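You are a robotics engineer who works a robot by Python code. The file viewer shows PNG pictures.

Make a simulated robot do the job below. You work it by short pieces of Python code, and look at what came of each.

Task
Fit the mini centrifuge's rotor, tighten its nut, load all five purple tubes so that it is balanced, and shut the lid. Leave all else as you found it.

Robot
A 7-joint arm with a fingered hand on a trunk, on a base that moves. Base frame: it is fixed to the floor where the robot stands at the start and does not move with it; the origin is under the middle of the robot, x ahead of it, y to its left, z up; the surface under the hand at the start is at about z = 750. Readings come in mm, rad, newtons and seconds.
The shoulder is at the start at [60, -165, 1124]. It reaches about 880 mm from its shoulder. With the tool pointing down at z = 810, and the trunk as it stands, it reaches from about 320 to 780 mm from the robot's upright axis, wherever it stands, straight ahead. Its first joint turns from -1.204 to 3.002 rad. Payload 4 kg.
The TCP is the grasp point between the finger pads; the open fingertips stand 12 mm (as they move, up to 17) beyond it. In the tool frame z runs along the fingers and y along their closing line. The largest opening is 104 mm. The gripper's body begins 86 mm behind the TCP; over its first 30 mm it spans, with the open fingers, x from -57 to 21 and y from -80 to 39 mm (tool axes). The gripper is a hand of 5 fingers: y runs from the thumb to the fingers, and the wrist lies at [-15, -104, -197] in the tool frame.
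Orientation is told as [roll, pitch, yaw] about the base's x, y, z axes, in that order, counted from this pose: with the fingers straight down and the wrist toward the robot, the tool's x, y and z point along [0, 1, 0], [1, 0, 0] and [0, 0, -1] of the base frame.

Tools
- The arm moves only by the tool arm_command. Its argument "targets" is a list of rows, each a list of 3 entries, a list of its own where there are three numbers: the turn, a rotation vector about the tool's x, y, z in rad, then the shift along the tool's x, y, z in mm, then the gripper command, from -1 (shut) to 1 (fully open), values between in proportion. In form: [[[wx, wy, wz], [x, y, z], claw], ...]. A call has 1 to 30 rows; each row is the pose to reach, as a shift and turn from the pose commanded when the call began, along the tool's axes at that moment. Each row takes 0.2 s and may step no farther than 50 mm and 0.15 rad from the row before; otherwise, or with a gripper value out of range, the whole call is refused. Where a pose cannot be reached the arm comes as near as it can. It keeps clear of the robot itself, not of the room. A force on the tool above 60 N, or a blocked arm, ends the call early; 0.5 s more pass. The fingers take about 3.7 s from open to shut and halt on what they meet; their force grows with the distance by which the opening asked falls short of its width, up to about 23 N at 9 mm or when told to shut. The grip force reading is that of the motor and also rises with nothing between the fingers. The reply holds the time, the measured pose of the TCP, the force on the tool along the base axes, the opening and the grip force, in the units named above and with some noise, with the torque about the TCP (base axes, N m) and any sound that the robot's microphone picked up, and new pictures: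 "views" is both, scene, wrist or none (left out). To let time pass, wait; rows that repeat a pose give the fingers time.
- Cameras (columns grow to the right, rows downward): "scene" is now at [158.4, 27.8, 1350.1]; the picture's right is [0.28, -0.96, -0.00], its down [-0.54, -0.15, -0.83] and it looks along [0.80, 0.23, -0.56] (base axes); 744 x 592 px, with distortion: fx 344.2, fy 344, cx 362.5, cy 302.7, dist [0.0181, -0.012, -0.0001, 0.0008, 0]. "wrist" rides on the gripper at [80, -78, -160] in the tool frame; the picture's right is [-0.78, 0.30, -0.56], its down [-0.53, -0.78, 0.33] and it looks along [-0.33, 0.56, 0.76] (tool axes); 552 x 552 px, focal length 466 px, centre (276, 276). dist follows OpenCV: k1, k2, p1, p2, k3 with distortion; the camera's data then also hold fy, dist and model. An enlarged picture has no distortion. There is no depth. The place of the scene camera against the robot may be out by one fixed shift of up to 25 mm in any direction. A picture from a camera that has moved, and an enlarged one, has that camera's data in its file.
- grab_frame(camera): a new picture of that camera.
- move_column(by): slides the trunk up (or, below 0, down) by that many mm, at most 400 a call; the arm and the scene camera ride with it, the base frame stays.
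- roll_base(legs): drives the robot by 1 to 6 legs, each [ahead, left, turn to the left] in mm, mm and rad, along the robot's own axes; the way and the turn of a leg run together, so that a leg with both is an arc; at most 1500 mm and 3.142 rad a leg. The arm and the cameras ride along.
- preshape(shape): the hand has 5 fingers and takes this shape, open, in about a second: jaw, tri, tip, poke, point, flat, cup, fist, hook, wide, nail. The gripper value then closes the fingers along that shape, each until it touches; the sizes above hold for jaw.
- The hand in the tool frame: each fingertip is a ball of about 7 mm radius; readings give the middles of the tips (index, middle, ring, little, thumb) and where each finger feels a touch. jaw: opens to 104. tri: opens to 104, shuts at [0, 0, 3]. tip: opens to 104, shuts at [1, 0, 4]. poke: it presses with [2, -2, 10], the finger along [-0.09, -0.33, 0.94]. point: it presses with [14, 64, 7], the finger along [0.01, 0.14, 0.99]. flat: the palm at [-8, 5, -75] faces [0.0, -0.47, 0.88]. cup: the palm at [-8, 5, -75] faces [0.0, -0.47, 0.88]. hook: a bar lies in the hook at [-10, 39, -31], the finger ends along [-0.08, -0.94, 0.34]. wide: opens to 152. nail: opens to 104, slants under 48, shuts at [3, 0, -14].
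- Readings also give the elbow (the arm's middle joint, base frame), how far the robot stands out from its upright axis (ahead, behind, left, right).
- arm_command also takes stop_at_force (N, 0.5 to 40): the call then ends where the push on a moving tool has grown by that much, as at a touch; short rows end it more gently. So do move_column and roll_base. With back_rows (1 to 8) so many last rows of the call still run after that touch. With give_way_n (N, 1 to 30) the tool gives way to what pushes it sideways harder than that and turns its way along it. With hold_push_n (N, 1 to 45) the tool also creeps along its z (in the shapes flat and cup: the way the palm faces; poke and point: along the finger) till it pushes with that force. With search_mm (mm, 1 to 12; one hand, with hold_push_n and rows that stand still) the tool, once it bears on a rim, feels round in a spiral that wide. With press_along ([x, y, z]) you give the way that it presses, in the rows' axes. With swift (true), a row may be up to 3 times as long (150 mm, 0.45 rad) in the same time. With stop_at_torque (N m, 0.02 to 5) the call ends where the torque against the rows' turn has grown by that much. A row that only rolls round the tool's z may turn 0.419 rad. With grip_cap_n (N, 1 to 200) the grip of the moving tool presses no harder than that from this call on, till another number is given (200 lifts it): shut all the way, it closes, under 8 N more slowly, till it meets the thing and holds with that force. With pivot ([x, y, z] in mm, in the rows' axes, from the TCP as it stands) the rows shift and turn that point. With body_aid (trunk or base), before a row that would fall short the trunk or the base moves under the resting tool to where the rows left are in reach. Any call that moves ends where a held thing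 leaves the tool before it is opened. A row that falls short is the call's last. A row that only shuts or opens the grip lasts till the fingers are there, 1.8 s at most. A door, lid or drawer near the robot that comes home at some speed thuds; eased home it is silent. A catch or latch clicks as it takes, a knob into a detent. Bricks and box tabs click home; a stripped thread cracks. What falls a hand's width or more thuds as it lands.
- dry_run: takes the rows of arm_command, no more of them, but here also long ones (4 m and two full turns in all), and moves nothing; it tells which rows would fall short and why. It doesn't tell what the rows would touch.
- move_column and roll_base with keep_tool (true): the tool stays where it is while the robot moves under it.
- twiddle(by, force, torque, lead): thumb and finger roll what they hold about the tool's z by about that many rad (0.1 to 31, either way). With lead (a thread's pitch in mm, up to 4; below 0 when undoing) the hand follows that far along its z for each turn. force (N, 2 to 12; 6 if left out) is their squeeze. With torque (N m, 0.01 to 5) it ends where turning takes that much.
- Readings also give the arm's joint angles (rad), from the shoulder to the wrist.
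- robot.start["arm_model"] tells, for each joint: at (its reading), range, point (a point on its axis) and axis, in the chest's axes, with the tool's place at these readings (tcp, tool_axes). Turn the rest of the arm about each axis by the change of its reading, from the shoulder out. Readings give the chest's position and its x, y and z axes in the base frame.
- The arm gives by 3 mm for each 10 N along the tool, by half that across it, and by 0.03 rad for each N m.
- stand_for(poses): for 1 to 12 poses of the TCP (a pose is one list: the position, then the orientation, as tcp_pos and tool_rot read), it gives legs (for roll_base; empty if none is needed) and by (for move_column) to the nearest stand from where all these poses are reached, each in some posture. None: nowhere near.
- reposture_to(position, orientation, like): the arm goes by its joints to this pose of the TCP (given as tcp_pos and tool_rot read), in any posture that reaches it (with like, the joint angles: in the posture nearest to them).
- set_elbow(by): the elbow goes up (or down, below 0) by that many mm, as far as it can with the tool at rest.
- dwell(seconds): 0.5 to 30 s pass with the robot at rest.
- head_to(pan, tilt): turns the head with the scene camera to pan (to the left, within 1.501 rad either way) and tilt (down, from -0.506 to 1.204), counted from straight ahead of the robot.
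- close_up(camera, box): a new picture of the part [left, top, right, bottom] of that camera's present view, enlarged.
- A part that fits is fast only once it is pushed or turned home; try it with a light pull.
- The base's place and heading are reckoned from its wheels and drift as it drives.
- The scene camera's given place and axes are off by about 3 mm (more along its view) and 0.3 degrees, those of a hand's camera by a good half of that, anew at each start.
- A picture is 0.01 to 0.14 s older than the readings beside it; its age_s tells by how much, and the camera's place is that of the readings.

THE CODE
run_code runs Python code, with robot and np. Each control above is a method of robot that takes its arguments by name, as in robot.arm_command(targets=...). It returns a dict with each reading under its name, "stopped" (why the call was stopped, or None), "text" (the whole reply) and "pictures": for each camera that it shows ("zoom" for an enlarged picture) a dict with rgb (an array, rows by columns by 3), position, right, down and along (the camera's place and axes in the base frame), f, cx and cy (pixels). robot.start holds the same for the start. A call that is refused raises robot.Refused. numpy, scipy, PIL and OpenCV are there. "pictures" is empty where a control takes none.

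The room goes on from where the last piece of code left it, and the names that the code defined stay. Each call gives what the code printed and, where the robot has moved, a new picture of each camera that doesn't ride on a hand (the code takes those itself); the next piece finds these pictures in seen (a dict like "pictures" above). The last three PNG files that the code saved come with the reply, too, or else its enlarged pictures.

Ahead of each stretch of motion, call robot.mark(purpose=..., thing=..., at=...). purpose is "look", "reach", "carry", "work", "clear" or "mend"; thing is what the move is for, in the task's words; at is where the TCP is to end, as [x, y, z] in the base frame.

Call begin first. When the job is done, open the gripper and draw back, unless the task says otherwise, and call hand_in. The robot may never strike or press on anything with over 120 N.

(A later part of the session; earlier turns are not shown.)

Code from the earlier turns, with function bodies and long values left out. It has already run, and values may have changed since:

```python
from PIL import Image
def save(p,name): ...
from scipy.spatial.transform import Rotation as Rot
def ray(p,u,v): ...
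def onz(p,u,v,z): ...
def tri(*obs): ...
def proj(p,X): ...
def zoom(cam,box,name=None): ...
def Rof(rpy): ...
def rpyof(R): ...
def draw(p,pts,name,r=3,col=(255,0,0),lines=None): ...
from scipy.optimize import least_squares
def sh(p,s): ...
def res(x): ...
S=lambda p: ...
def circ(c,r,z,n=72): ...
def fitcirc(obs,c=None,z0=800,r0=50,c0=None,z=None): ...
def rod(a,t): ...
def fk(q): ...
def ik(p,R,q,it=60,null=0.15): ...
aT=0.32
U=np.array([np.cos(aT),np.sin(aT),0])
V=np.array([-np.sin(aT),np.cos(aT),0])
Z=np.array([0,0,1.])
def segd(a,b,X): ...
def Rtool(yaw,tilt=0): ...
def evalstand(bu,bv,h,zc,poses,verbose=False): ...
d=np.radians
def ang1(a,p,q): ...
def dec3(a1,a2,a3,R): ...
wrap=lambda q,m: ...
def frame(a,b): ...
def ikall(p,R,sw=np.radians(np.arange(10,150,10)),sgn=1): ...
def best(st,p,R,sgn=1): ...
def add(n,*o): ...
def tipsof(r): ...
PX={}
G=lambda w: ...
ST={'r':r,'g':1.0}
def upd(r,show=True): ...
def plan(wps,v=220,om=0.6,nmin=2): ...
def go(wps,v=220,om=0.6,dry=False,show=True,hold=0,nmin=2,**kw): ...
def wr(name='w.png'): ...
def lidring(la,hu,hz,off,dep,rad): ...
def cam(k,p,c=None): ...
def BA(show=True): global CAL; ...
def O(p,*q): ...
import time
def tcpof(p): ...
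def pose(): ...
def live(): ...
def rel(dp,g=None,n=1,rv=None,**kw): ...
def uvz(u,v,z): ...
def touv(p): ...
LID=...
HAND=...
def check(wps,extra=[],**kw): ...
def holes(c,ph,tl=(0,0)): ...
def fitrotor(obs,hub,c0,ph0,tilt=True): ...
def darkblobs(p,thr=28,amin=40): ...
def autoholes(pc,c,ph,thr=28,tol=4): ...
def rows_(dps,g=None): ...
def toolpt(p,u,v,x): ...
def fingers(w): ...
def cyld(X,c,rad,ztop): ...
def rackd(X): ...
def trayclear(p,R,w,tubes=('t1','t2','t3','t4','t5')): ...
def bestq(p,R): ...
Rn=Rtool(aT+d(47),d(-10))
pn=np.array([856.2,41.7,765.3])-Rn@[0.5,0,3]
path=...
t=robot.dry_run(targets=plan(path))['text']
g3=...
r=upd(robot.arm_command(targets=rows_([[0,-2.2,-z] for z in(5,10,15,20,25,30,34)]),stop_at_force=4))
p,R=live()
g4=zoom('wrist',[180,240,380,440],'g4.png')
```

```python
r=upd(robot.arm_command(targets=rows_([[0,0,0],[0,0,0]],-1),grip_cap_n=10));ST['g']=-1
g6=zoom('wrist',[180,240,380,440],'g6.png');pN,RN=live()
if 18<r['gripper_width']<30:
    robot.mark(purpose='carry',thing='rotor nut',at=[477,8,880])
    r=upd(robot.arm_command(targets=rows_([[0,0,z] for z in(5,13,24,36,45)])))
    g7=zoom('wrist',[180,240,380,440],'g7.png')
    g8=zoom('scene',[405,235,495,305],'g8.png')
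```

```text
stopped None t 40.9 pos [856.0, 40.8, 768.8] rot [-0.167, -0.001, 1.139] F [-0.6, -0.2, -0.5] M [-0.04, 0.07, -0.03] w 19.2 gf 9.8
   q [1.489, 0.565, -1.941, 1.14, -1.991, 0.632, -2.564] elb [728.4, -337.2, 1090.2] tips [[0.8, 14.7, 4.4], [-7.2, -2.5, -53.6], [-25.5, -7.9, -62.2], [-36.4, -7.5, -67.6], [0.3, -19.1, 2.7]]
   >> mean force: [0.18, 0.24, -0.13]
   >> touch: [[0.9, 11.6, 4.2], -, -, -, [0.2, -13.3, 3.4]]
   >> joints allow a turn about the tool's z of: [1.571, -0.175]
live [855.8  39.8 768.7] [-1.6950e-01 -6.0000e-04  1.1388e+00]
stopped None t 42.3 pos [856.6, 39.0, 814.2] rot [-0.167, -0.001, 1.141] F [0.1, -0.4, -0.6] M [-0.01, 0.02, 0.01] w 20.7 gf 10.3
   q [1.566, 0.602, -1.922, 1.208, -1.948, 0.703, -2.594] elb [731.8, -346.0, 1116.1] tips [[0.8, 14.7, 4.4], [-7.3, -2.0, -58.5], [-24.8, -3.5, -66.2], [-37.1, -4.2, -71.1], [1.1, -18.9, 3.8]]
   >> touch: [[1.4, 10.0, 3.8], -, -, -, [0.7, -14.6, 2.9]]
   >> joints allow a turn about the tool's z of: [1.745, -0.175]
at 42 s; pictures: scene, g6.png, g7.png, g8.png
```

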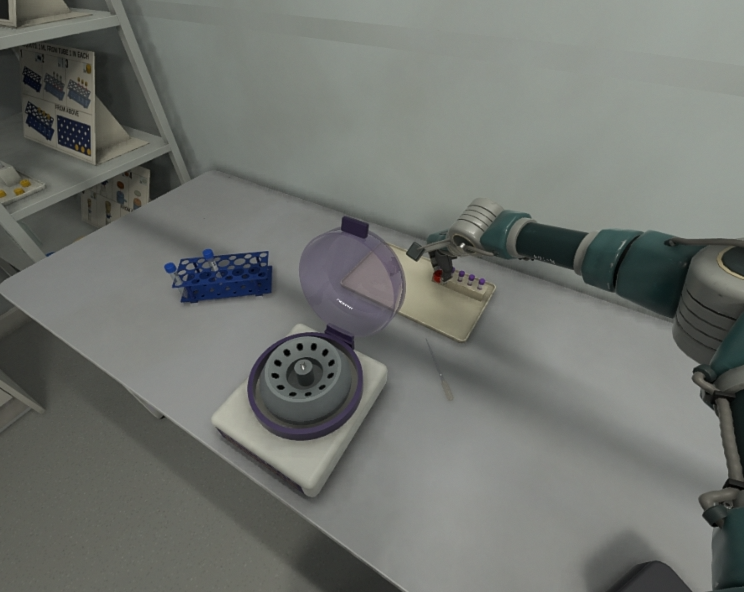

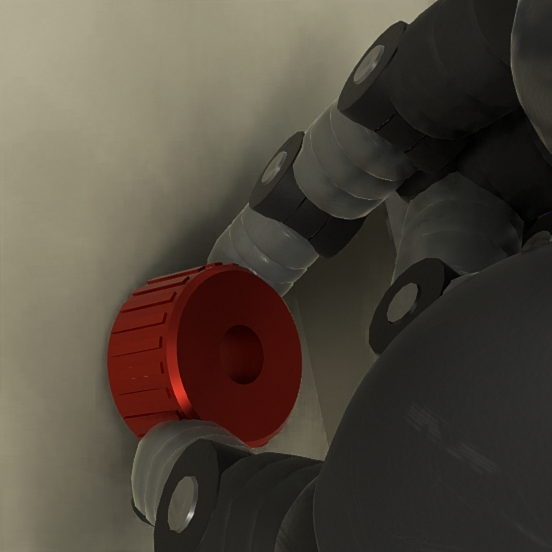

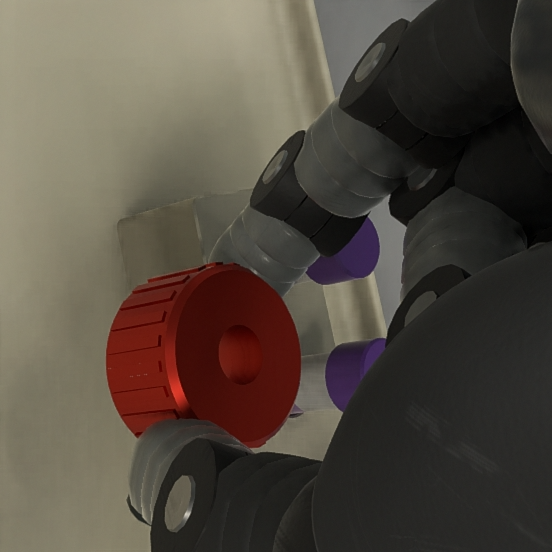

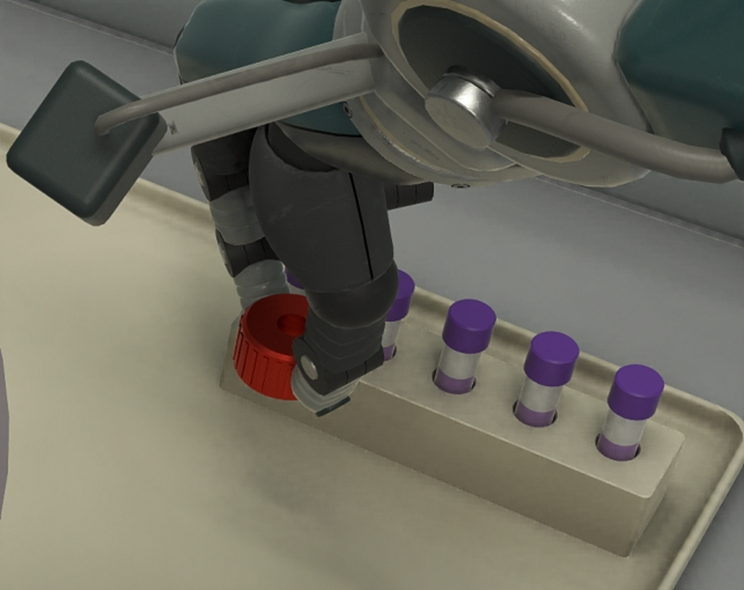

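```python
nutT=RN.T@(onz(cam('w',g6),242,354,771.3)-pN);nutA=RN.T@-Z;print(nutT,nutA)
o=autoholes(cam('s',g3),[478,8.5,865],d(-26),thr=40);print(len(o));fitrotor(o,[],[477,8.5,865],d(-25.9),False)
Rq=Rtool(aT+d(14),d(-9.7));pq=np.array([477,7.5,905])-Rq@nutT
path=[(uvz(350,-150,865),Rtool(aT+d(36),d(-7))),(uvz(225,-215,930),Rtool(aT+d(18),d(-4))),(uvz(80,-165,955),Rtool(aT+d(8),d(-6))),(uvz(15,-60,940),Rq),(pq,Rq)]
check(path)
t=robot.dry_run(targets=plan(path))['text'];print(t)
if t.startswith('every'):
    r=go(path,hold=1);time.sleep(0.4);p,R=live()
    h1=zoom('wrist',[10,190,370,550],'h1.png');h1c=cam('w',h1)
    h2=zoom('scene',[250,320,370,420],'h2.png');h2c=cam('s',h2)
    o=autoholes(h1c,[477,7.5,866],d(-26));print(len(o));x=fitrotor(o,[],[477,8.5,865],d(-25.9),False)
    print(p+R@nutT,R@nutA)
```

```text
[ 0.40359601 -1.65197469 -2.72108128] [ 1.68655618e-01 -6.28435645e-04  9.85674839e-01]
12
rotor [478.1   8.  865.9] ph -25.9 tilt [-0. -0.] res 0.3
lid clearance [18. 25. 41. 61. 80. 91. 97. 82. 68. 56. 52. 50. 58. 79. 95. 96. 94.]
every row is in reach
fingertips at the last pose, as now bent (base frame): [[492.0, 17.0, 896.0], [476.0, 10.0, 960.0], [483.0, -4.0, 969.0], [488.0, -14.0, 976.0], [463.0, -1.0, 897.0]]
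stopped None t 46.2 pos [479.0, 9.5, 901.6] rot [-0.174, 0.0, 0.562] F [0.8, 0.3, -0.8] M [0.03, 0.02, 0.03] w 20.5 gf 9.5
   q [1.824, 0.065, -1.868, 1.88, -1.901, 1.688, -1.094] elb [628.7, -201.7, 1202.0] tips [[0.8, 14.7, 4.4], [-7.3, -2.0, -58.5], [-24.8, -3.5, -66.2], [-37.1, -4.2, -71.1], [2.8, -18.7, 2.9]]
   >> touch: [[0.4, 11.0, 4.4], -, -, -, [1.7, -13.4, 3.2]]
   >> joints allow a turn about the tool's z of: [4.887, -1.571]
live [478.3   8.8 902.2] [-1.764e-01  3.000e-04  5.623e-01]
9
rotor [475.8   7.4 867.5] ph -26.1 tilt [-0.  0.] res 0.6
[476.47438143   8.68395377 904.76526081] [ 0.00295886 -0.00637188 -0.99997532]
at 46 s; pictures: scene, h1.png, h2.png
```

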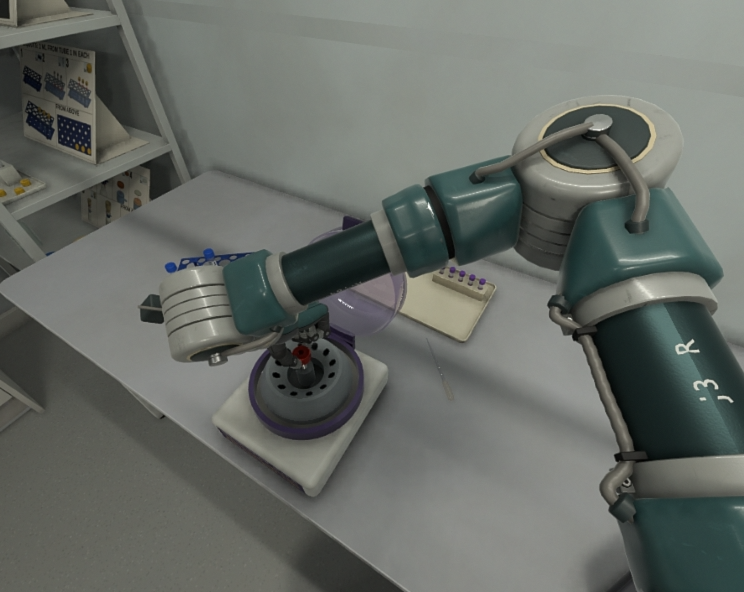

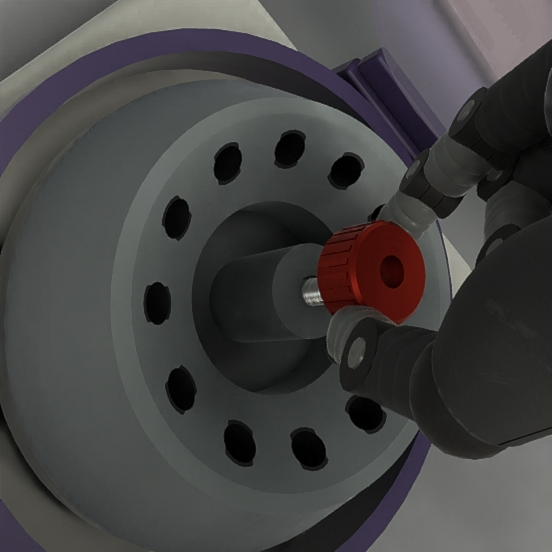

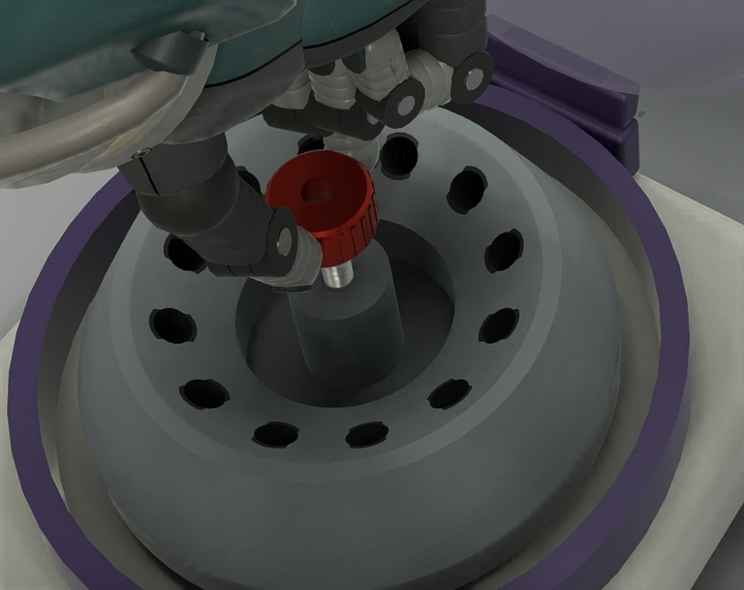

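```python
RC=np.array([477.,8,866.5]);PH=[d(-26)]
def reg(k,p,thr=28):
    pc=cam(k,p);best_=None
    for t in(thr,22,34,42):
        o=autoholes(pc,RC,PH[0],thr=t,tol=5)
        if best_ is None or len(o)>len(best_): best_=o
    print(k,len(best_),end=' ');x=fitrotor(best_,[],RC,PH[0],False);pc['position']=pc['position']+RC-x[:3];pc['ph']=x[3];pc['off']=RC-x[:3];return pc
h1r=reg('w',h1);h2r=reg('s',h2)
X,e=tri((h1r,392,271),(h2r,317,191));print(X-RC,e)
L=[circ(X,12.2,X[2]),circ(X,13.3,X[2]-1.2),circ(X,13.3,X[2]-15)]
draw(h1r,None,'h1.png',lines=L,col=(0,255,0));draw(h2r,None,'h2.png',lines=L,col=(0,255,0))
```

```text
w 9 rotor [475.8   7.4 867.5] ph -26.1 tilt [-0.  0.] res 0.6
s 9 rotor [478.3   8.5 865. ] ph -25.9 tilt [ 0. -0.] res 0.4
[ 0.6  1.9 36.3] [0.2, 0.2]
at 46 s; pictures: h1.png, h2.png
```

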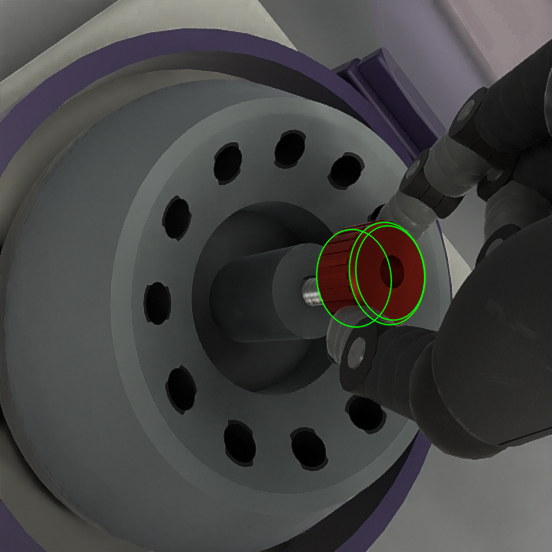

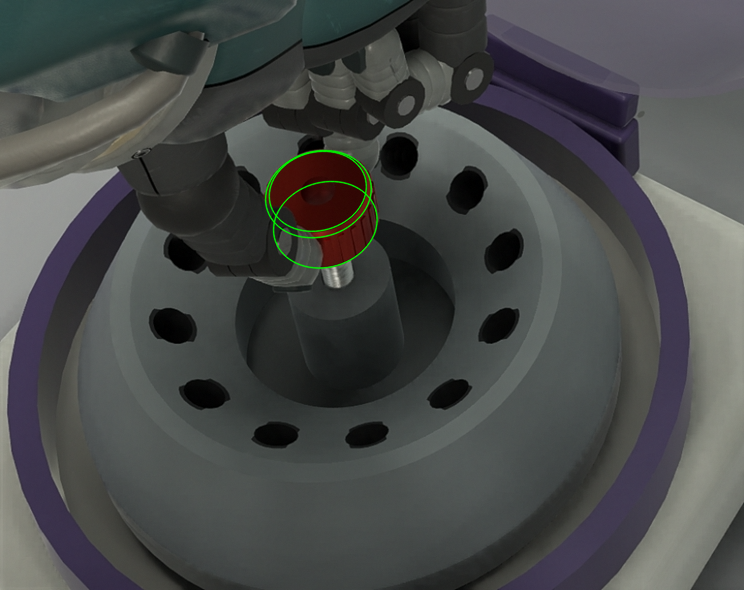

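```python
pp,RR=tcpof(h1);nutTw=RR.T@(X-h1r['off']-pp);print(nutTw)
def held(T,box=[10,190,370,550]):
    q=zoom('wrist',box);qr=reg('w',q);pp,RR=tcpof(q);return pp+RR@T+qr['off'],qr
r=upd(robot.arm_command(targets=rows_([[-0.5,-1.7,-3],[-0.5,-1.7,-6]])),False);time.sleep(0.4)
Xn,_=held(nutTw);print(Xn-RC)
e=(RC-Xn)[:2]
if np.linalg.norm(e)<1.6:
    r=upd(robot.arm_command(targets=rows_([[e[0]*0.7,e[1]*0.7,-z] for z in(1,2.5,4,5.5,7,9,11,13,15)]),stop_at_force=2.5));time.sleep(0.3)
    Xn,q=held(nutTw);print(Xn-RC);save(q,'h1.png');h2=zoom('scene',[265,335,345,400],'h2.png')
```

```text
[ 1.17615362 -1.41260823 -1.87495649]
w 9 rotor [475.5   7.6 866.8] ph -26.3 tilt [-0.  0.] res 2.4
[ 0.58726803  0.96943957 29.89691763]
stopped stopped in row 7: the force on the tool changed by as much as was asked; the commanded pose now lies on the row's line, as far along as the tool got t 48.9 pos [478.4, 7.2, 887.2] rot [-0.174, 0.0, 0.562] F [-1.7, 0.7, -1.0] M [0.0, 0.04, 0.0] w 17.6 gf 9.9
   q [1.799, 0.058, -1.892, 1.885, -1.925, 1.676, -1.072] elb [630.6, -200.2, 1193.5] tips [[-0.4, 16.0, 3.9], [-7.3, -2.0, -58.5], [-24.8, -3.5, -66.2], [-37.1, -4.2, -71.1], [0.4, -19.3, 2.7]]
   >> touch: [[0.7, 10.7, 3.7], -, -, -, [-0.5, -14.3, 3.2]]
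   >> joints allow a turn about the tool's z of: [4.887, -1.571]
   >> stopped in row 7: the force on the tool changed by as much as was asked; the commanded pose now lies on the row's line, as far along as the tool got
w 9 rotor [475.3   8.2 867.2] ph -26.1 tilt [-0. -0.] res 2.6
[-0.61876644  0.22913927 21.28938758]
at 49 s; pictures: scene, h1.png, h2.png
```

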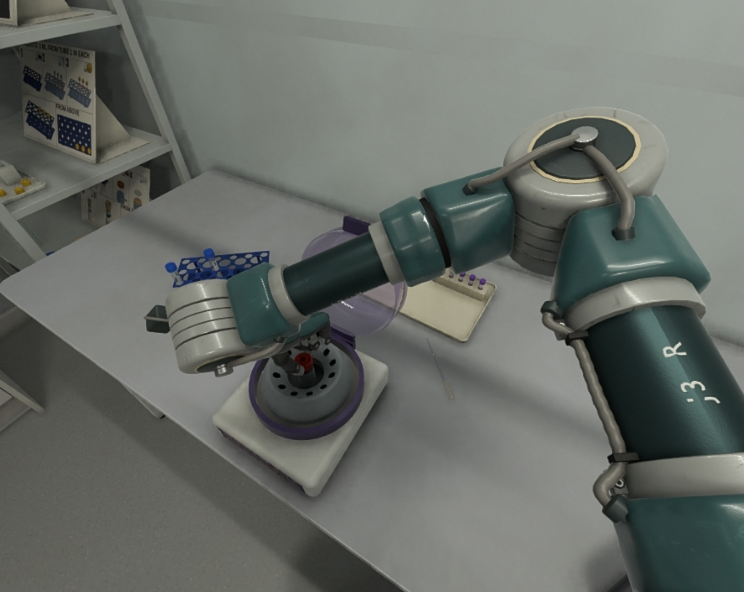

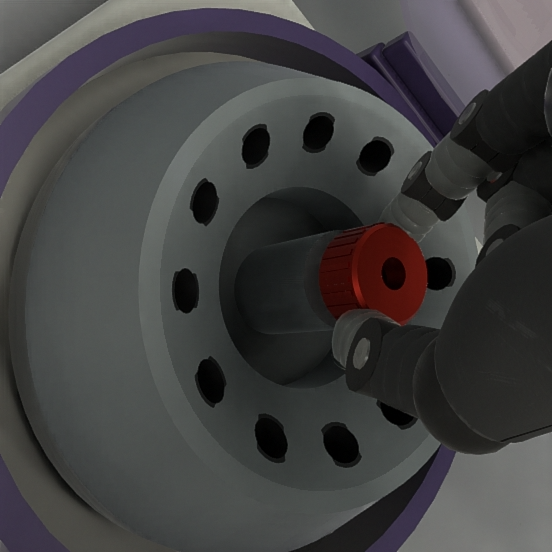

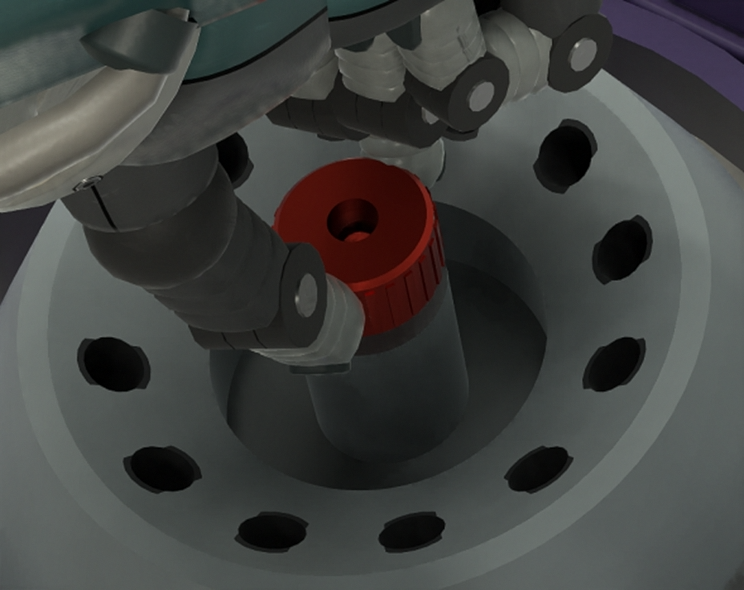

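```python
robot.mark(purpose='work',thing='rotor nut',at=[477,8,880])
p,R=pose();Rv=Rtool(aT+d(14));rv=Rot.from_matrix(R.T@Rv).as_rotvec()
rows=[[[0,0,0],[0,0,0],G(31)]]+[[(rv*f).tolist(),(R.T@np.array([0,0,-1.0])*f).tolist(),G(31)] for f in(0.3,0.7,1)]
r=upd(robot.arm_command(targets=rows,pivot=[0.7,-1.2,3.3]));ST['g']=G(31);time.sleep(0.4);live()
h3=zoom('wrist',[60,160,420,520],'h3.png');h4=zoom('scene',[265,335,345,400],'h4.png');h3r=reg('w',h3)
pp,RR=tcpof(h3);print(RR.T@(RC+[0,0,21]-h3r['off']-pp))
```

```text
stopped None t 51.0 pos [477.9, 6.5, 884.9] rot [0.007, 0.001, 0.561] F [-0.4, -0.1, 0.4] M [0.0, 0.03, -0.02] w 28.7 gf 0.2
   q [1.784, 0.161, -1.885, 2.005, -2.046, 1.587, -0.951] elb [654.6, -221.7, 1188.5] tips [[-0.2, 23.5, 4.9], [-8.7, -4.0, -47.3], [-25.3, -7.4, -56.0], [-37.1, -8.8, -62.4], [-0.2, -24.0, 2.8]]
   >> joints allow a turn about the tool's z of: [4.538, -1.396]
live [478.1   5.3 885.7] [ 0.0039 -0.0008  0.5636]
w 9 rotor [476.2   6.4 866.2] ph -26.0 tilt [0. 0.] res 3.1
[ 1.92655772 -1.09283966 -1.4414614 ]
at 51 s; pictures: scene, h3.png, h4.png
```

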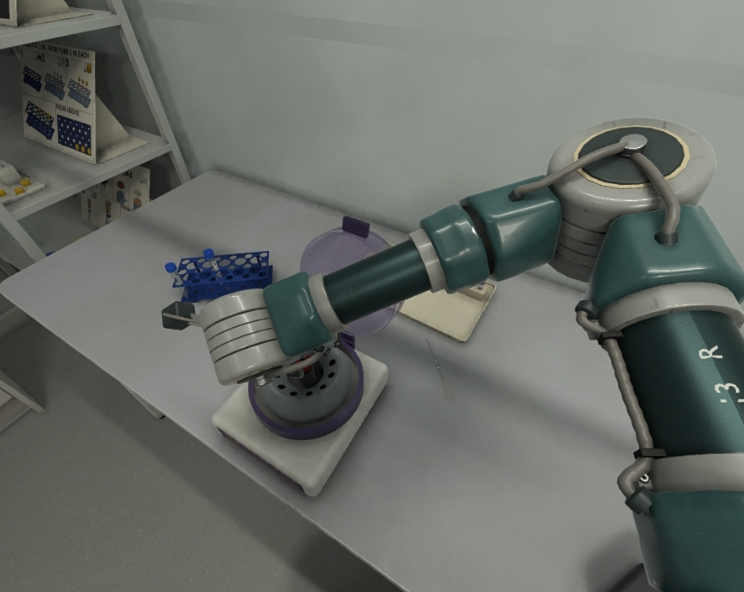

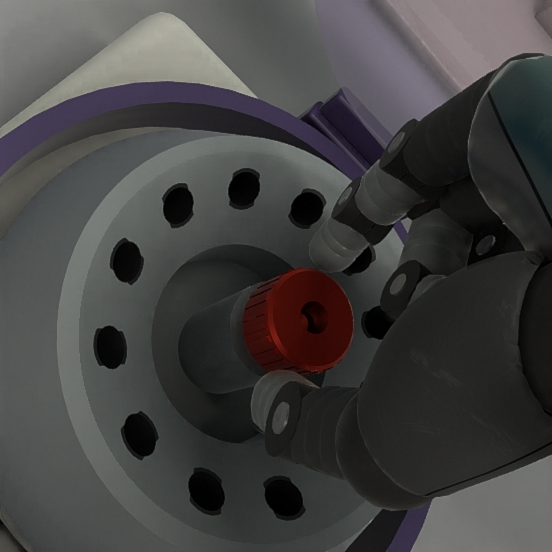

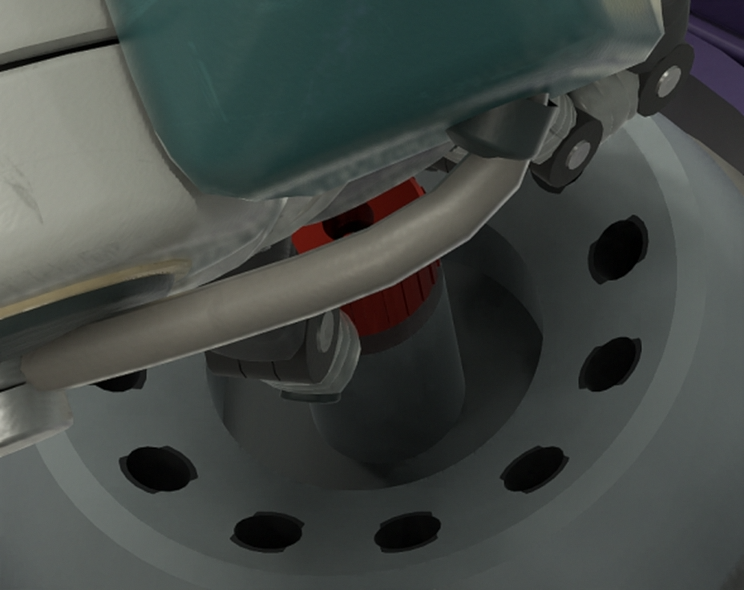

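```python
def redmask(p):
    a=p['rgb'].astype(int);return (a[...,0]>1.8*a[...,1]+8)&(a[...,0]>1.8*a[...,2]+8)
def axisz(pr,u,v):
    o,dd=ray(pr,u,v);t=((RC-o)[:2]@dd[:2])/(dd[:2]@dd[:2]);return (o+t*dd-RC).round(2)
print(axisz(h3r,313,317))
r=upd(robot.twiddle(by=6.3,force=6,lead=1.5));time.sleep(0.3);live()
h5=zoom('wrist',[60,160,420,520],'h5.png');h6=zoom('scene',[265,335,345,400],'h6.png');h5r=reg('w',h5)
```

```text
[-0.11 -0.43 21.3 ]
stopped None t 71.9 pos [478.8, 7.7, 884.5] rot [0.007, 0.001, 0.561] F [0.5, 0.1, 1.1] M [0.0, 0.05, -0.02] w 26.9 gf 0.0
   q [1.782, 0.159, -1.887, 2.005, -2.047, 1.587, -0.951] elb [654.6, -221.7, 1188.5] tips [[5.2, 19.8, 5.1], [-9.2, -2.2, -51.2], [-24.8, -5.3, -58.9], [-37.3, -7.3, -66.2], [-5.4, -23.2, 3.1]]
   >> mean force: [-0.54, -0.39, 0.08]
   >> fingers rolled: 6.266
   >> strokes: 9
live [478.2   6.7 884.9] [ 3.500e-03 -1.000e-04  5.637e-01]
w 10 rotor [476.    8.4 867.2] ph -25.5 tilt [ 0. -0.] res 9.0
at 72 s; pictures: scene, h5.png, h6.png
```

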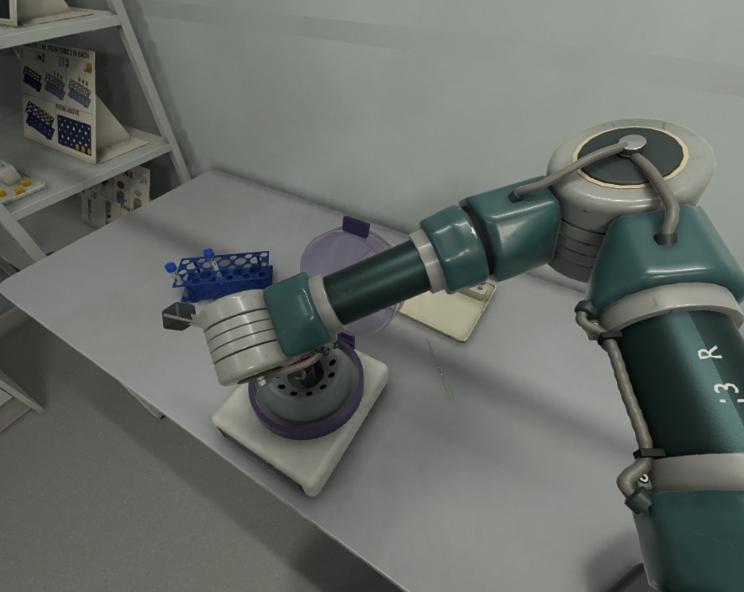

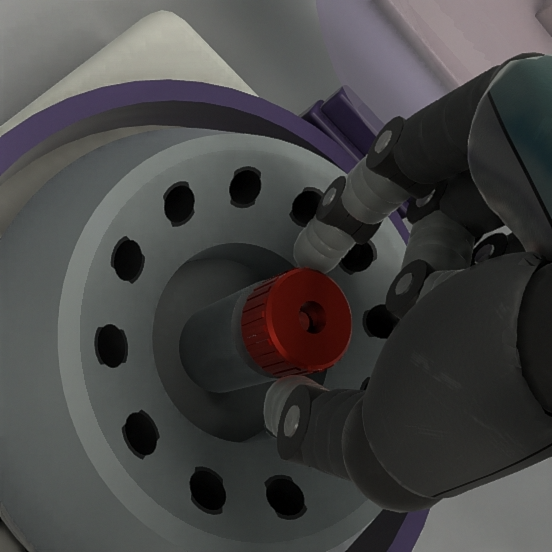

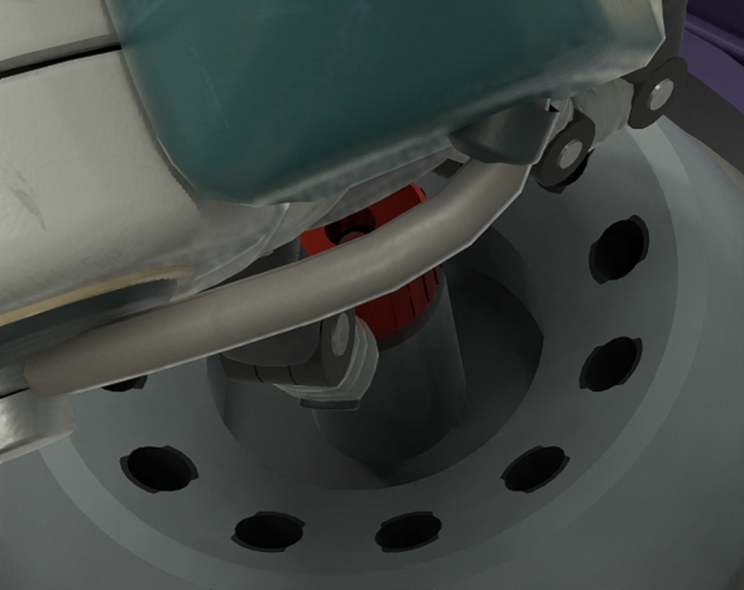

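```python
def fitrotor(obs,hub,c0,ph0,tilt=True,quiet=False):
    obs=list(obs)
    while True:
        def f(x):
            Hs=holes(x[:3],x[3],x[4:6]);out=[]
            for p,u,v in obs:
                e=proj(p,Hs)-[u,v];out+=list(e[np.argmin((e**2).sum(1))])
            for p,u,v in hub: out+=list(proj(p,x[:3])-[u,v])
            return out+list(x[4:6]*(1 if tilt else 1e4))+list((x[:3]-c0)*0.1)
        s=least_squares(f,list(c0)+[ph0,0,0],x_scale=[1,1,1,.02,.02,.02],loss='soft_l1')
        e=np.linalg.norm(s.fun[:2*len(obs)].reshape(-1,2),axis=1)
        if len(obs)>3 and e.max()>1.2: obs.pop(int(e.argmax()))
        else: break
    if not quiet: print('n',len(obs),'rotor',s.x[:3].round(1),'ph',np.degrees(s.x[3]).round(1),'res',e.max().round(1) if len(e) else None)
    return s.x
h5r=reg('w',h5);print(axisz(h5r,311,317));h3r=reg('w',h3);print(axisz(h3r,313,317))
r=upd(robot.twiddle(by=20,force=8,lead=1.6,torque=0.15));time.sleep(0.3);live()
h5=zoom('wrist',[60,160,420,520],'h5.png');h6=zoom('scene',[265,335,345,400],'h6.png');h5r=reg('w',h5)
```

```text
w 10 n 7 rotor [476.    8.  867.2] ph -26.0 res 0.4
[-0.11 -0.42 19.01]
w 9 n 8 rotor [475.9   6.4 866.9] ph -26.1 res 0.8
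[-0.1  -0.37 20.95]
stopped None t 138.9 pos [465.0, 14.4, 880.9] rot [0.002, -0.001, -2.262] F [-0.6, 0.1, 0.0] M [-0.01, 0.02, 0.01] w 26.1 gf 0.1
   q [1.515, 0.063, -1.623, 1.21, -1.018, 1.77, 1.169] elb [631.3, -197.6, 1101.0] tips [[-0.1, 20.4, 4.1], [-9.5, -4.9, -48.3], [-25.7, -6.7, -55.2], [-35.6, -7.4, -61.4], [0.1, -23.0, 2.9]]
   >> mean force: [-1.06, 1.52, -0.51]
   >> fingers rolled: 17.575
   >> strokes: 23
live [464.1  14.5 881.6] [-1.0000e-04 -7.0000e-04 -2.2619e+00]
w 11 n 8 rotor [475.4   8.1 868. ] ph -26.1 res 0.6
at 139 s; pictures: scene, h5.png, h6.png
```

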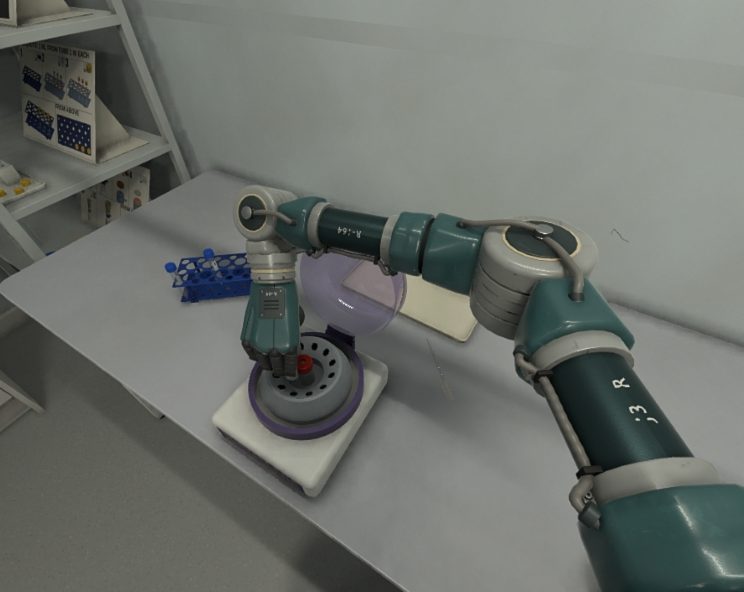

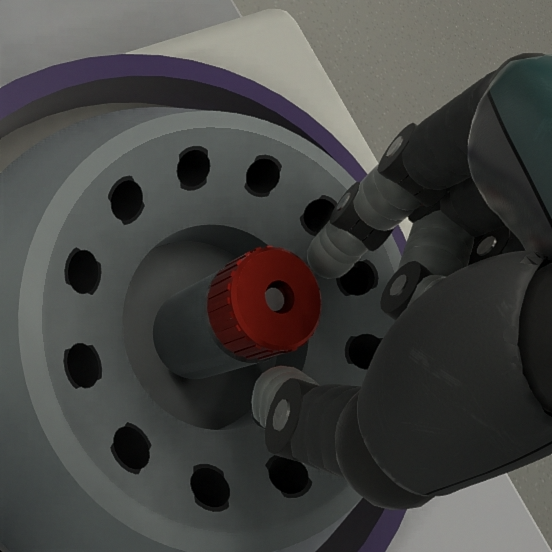

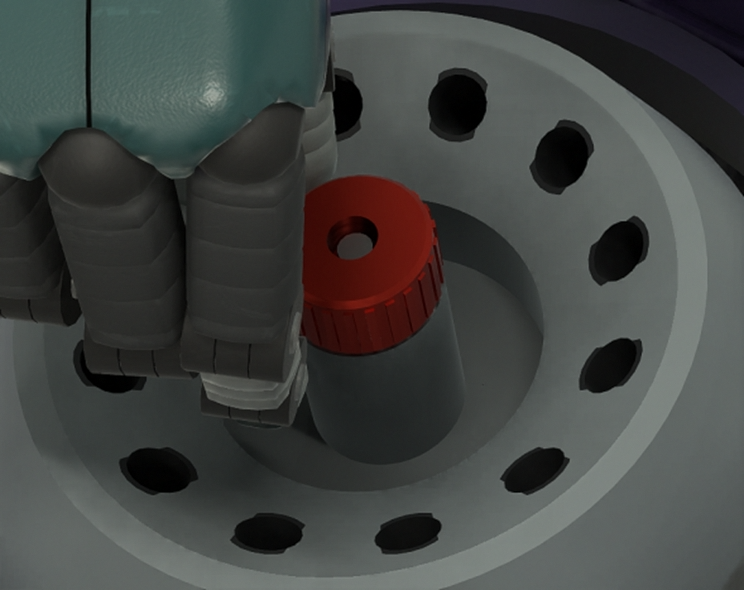

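```python
print(r['text']);print({k:v for k,v in r.items() if k not in('text','pictures')})
print(axisz(h5r,278,296));h6r=reg('s',h6);print(axisz(h6r,352,236))
i1=zoom('scene',[290,185,440,350],'i1.png')
i2=zoom('wrist',[150,290,290,430],'i2.png')
i3=zoom('scene',[287,348,327,380],'i3.png')
p,R=pose();print([round(np.linalg.norm(LID-(p+R@np.array(c,float)),axis=1).min()-rad) for c,rad in HAND])
```

```text
time: 138.9
tcp_pos: [465.0, 14.4, 880.9]
tool_rot: [0.002, -0.001, -2.262]
wrist_force: [-0.6, 0.1, 0.0]
mean force: [-1.06, 1.52, -0.51]
moment: [-0.01, 0.02, 0.01]
gripper_width: 26.1
gripper_force: 0.1
shape: tip
fingertips: [[-0.1, 20.4, 4.1], [-9.5, -4.9, -48.3], [-25.7, -6.7, -55.2], [-35.6, -7.4, -61.4], [0.1, -23.0, 2.9]]
joint angles: [1.515, 0.063, -1.623, 1.21, -1.018, 1.77, 1.169]
elbow: [631.3, -197.6, 1101.0]
trunk travel left (down, up): [-618.0, 292.0]
robot x, y, heading: [249.7, -388.9, 0.862]
stands out: [613.0, 240.0, 240.0, 240.0]
chest position: [249.6, -387.8, 1122.6]
chest axes: [[0.6526, 0.7577, -0.0031], [-0.7577, 0.6526, 0.0007], [0.0026, 0.0019, 1.0]]
head pan, tilt: [0.002, 0.822]
fingers rolled: 17.575
strokes: 23
{'stopped': None, 'time': 138.9, 'tcp_pos': [465.0, 14.4, 880.9], 'tool_rot': [0.002, -0.001, -2.262], 'wrist_force': [-0.6, 0.1, 0.0], 'mean force': [-1.06, 1.52, -0.51], 'moment': [-0.01, 0.02, 0.01], 'gripper_width': 26.1, 'gripper_force': 0.1, 'shape': 'tip', 'fingertips': [[-0.1, 20.4, 4.1], [-9.5, -4.9, -48.3], [-25.7, -6.7, -55.2], [-35.6, -7.4, -61.4], [0.1, -23.0, 2.9]], 'joint angles': [1.515, 0.063, -1.623, 1.21, -1.018, 1.77, 1.169], 'elbow': [631.3, -197.6, 1101.0], 'trunk travel left (down, up)': [-618.0, 292.0], 'robot x, y, heading': [249.7, -388.9, 0.862], 'stands out': [613.0, 240.0, 240.0, 240.0], 'chest position':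 [249.6, -387.8, 1122.6], 'chest axes': [[0.6526, 0.7577, -0.0031], [-0.7577, 0.6526, 0.0007], [0.0026, 0.0019, 1.0]], 'head pan, tilt': [0.002, 0.822], 'fingers rolled': 17.575, 'strokes': 23}
[ 0.13 -0.89 15.95]
s 8 n 8 rotor [478.1   8.2 865.5] ph -25.9 res 0.7
[ 0.09 -0.04 15.73]
[96, 136, 142, 93, 104, 78, 58, 38]
at 139 s; pictures: i1.png, i2.png, i3.png
```

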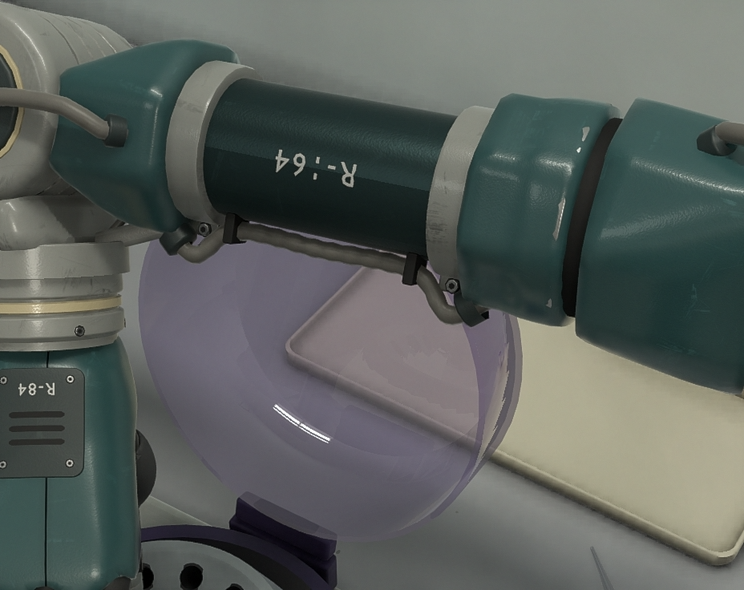

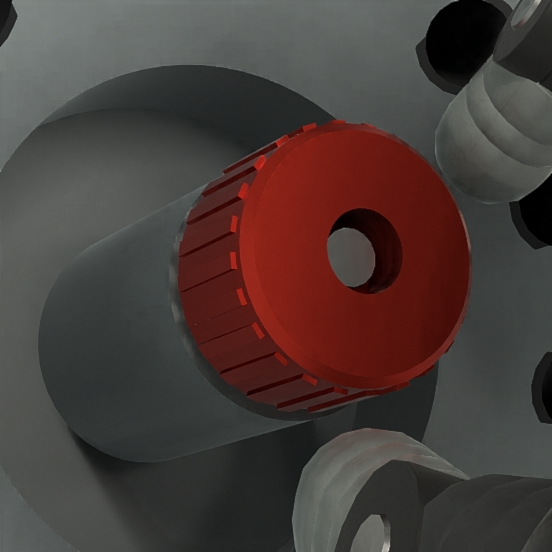

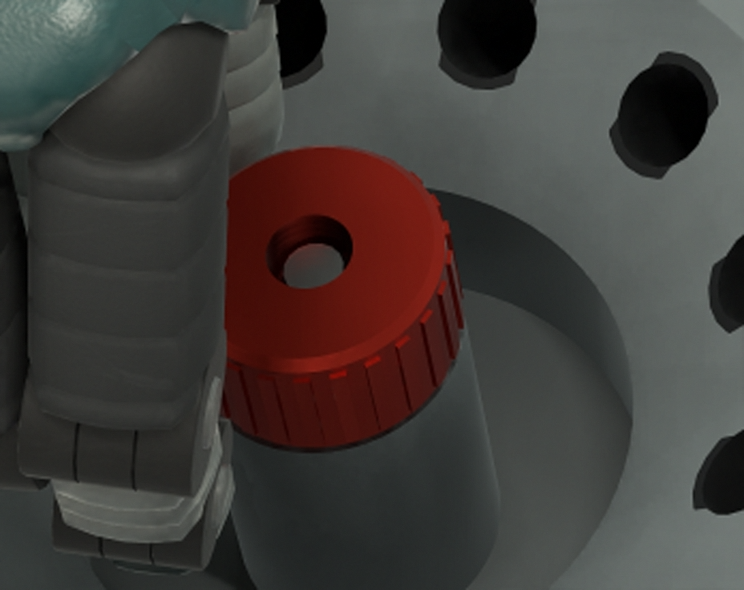

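```python
robot.mark(purpose='work',thing='rotor nut',at=[476,8,880])
pp,RR=tcpof(h5);e=RR.T@(RC+[0,0,15.8]-h5r['off']-pp);print(e)
s=e-np.array([1.0,-1.0,-3.5])
r=upd(robot.arm_command(targets=[[[0,0,0],(s*f).tolist(),G(35)] for f in(0.1,0.3,0.7,1,1)],grip_cap_n=200));ST['g']=G(35);time.sleep(0.4)
h5=zoom('wrist',[60,160,420,520],'h5.png');h5r=reg('w',h5);pp,RR=tcpof(h5);e=RR.T@(RC+[0,0,15.8]-h5r['off']-pp);print(e)
```

```text
[12.74493134 -2.30315296 -2.24314807]
stopped None t 140.3 pos [473.2, 8.1, 879.1] rot [0.0, -0.001, -2.262] F [0.4, -0.3, 0.9] M [0.02, 0.0, -0.03] w 31.0 gf 0.1
   q [1.515, 0.096, -1.625, 1.239, -1.021, 1.77, 1.166] elb [641.3, -203.7, 1103.9] tips [[0.6, 23.3, 4.4], [-9.0, -4.3, -46.1], [-25.7, -6.7, -55.2], [-35.6, -7.4, -61.4], [0.0, -25.2, 2.8]]
   >> joints allow a turn about the tool's z of: [1.92, -4.189]
w 8 n 7 rotor [475.2   7.1 866.6] ph -26.1 res 0.4
[ 1.52552017 -2.21128722 -3.34047775]
at 140 s; pictures: scene, h5.png
```

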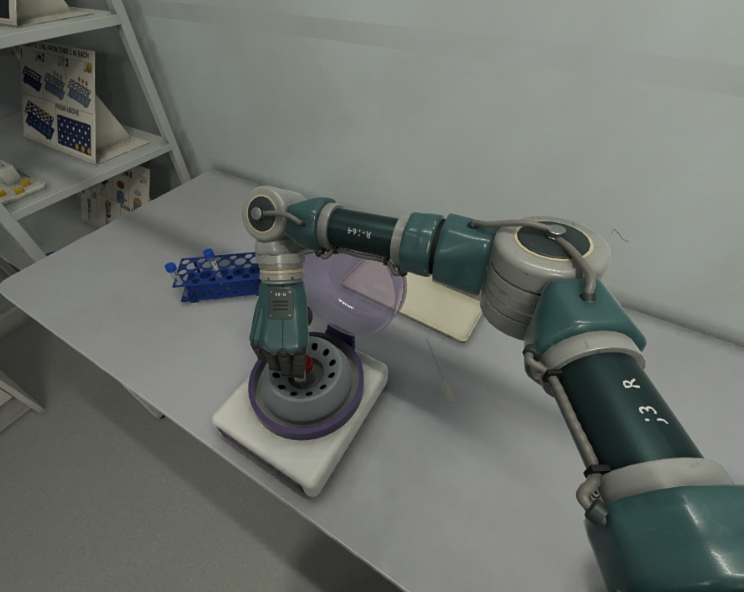

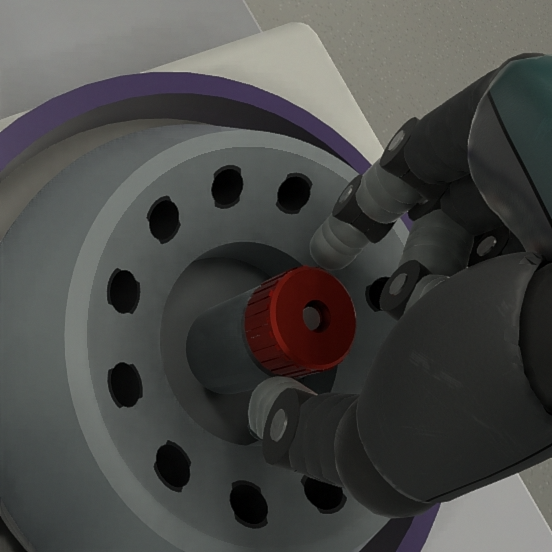

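```python
r=upd(robot.arm_command(targets=[[[0,0,0],[0,0,0],-1]]*2));ST['g']=-1
j1=zoom('wrist',[190,305,320,435],'j1.png');j1s=zoom('scene',[287,348,327,380])
r=upd(robot.arm_command(targets=[[[0,0,0.035*(i+1)],[0,0,0],-1] for i in range(11)],pivot=[0.8,-1.8,0],stop_at_torque=0.25))
j2=zoom('wrist',[190,305,320,435],'j2.png');j2s=zoom('scene',[287,348,327,380])
Image.fromarray(np.hstack([j1s['rgb'][:,200:600],j2s['rgb'][:,200:600]])).save('j3.png')
```

```text
stopped None t 141.8 pos [473.0, 8.3, 879.1] rot [0.0, -0.001, -2.262] F [-2.3, 2.7, 0.0] M [0.03, 0.01, 0.01] w 17.9 gf 23.0
   q [1.513, 0.094, -1.625, 1.239, -1.021, 1.766, 1.166] elb [641.6, -197.7, 1099.9] tips [[0.0, 15.0, 3.8], [-8.3, -4.0, -55.1], [-25.1, -6.7, -61.9], [-35.5, -6.7, -66.4], [-1.1, -17.9, 2.4]]
   >> mean force: [-1.06, 1.07, 0.04]
   >> touch: [[2.0, 10.9, 3.8], -, -, -, [-0.1, -13.7, 2.1]]
   >> joints allow a turn about the tool's z of: [1.92, -4.189]
stopped stopped in row 11: the torque grew by the amount asked; the commanded pose is now the measured one t 145.6 pos [470.2, 12.9, 879.2] rot [-0.008, -0.003, -2.612] F [-2.2, 5.5, 0.5] M [0.01, 0.03, 0.26] w 16.5 gf 23.4
   q [1.499, 0.19, -1.6, 1.321, -0.988, 1.58, 1.443] elb [666.0, -227.1, 1098.4] tips [[0.7, 14.4, 3.9], [-8.0, -2.8, -59.3], [-24.9, -4.9, -64.2], [-36.7, -5.9, -70.1], [-3.1, -16.9, 2.2]]
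   >> touch: [[1.3, 10.0, 4.2], -, -, -, [2.0, -14.3, 1.5]]
   >> joints allow a turn about the tool's z of: [1.571, -4.538]
   >> stopped in row 11: the torque grew by the amount asked; the commanded pose is now the measured one
at 146 s; pictures: scene, j1.png, j2.png, j3.png
```

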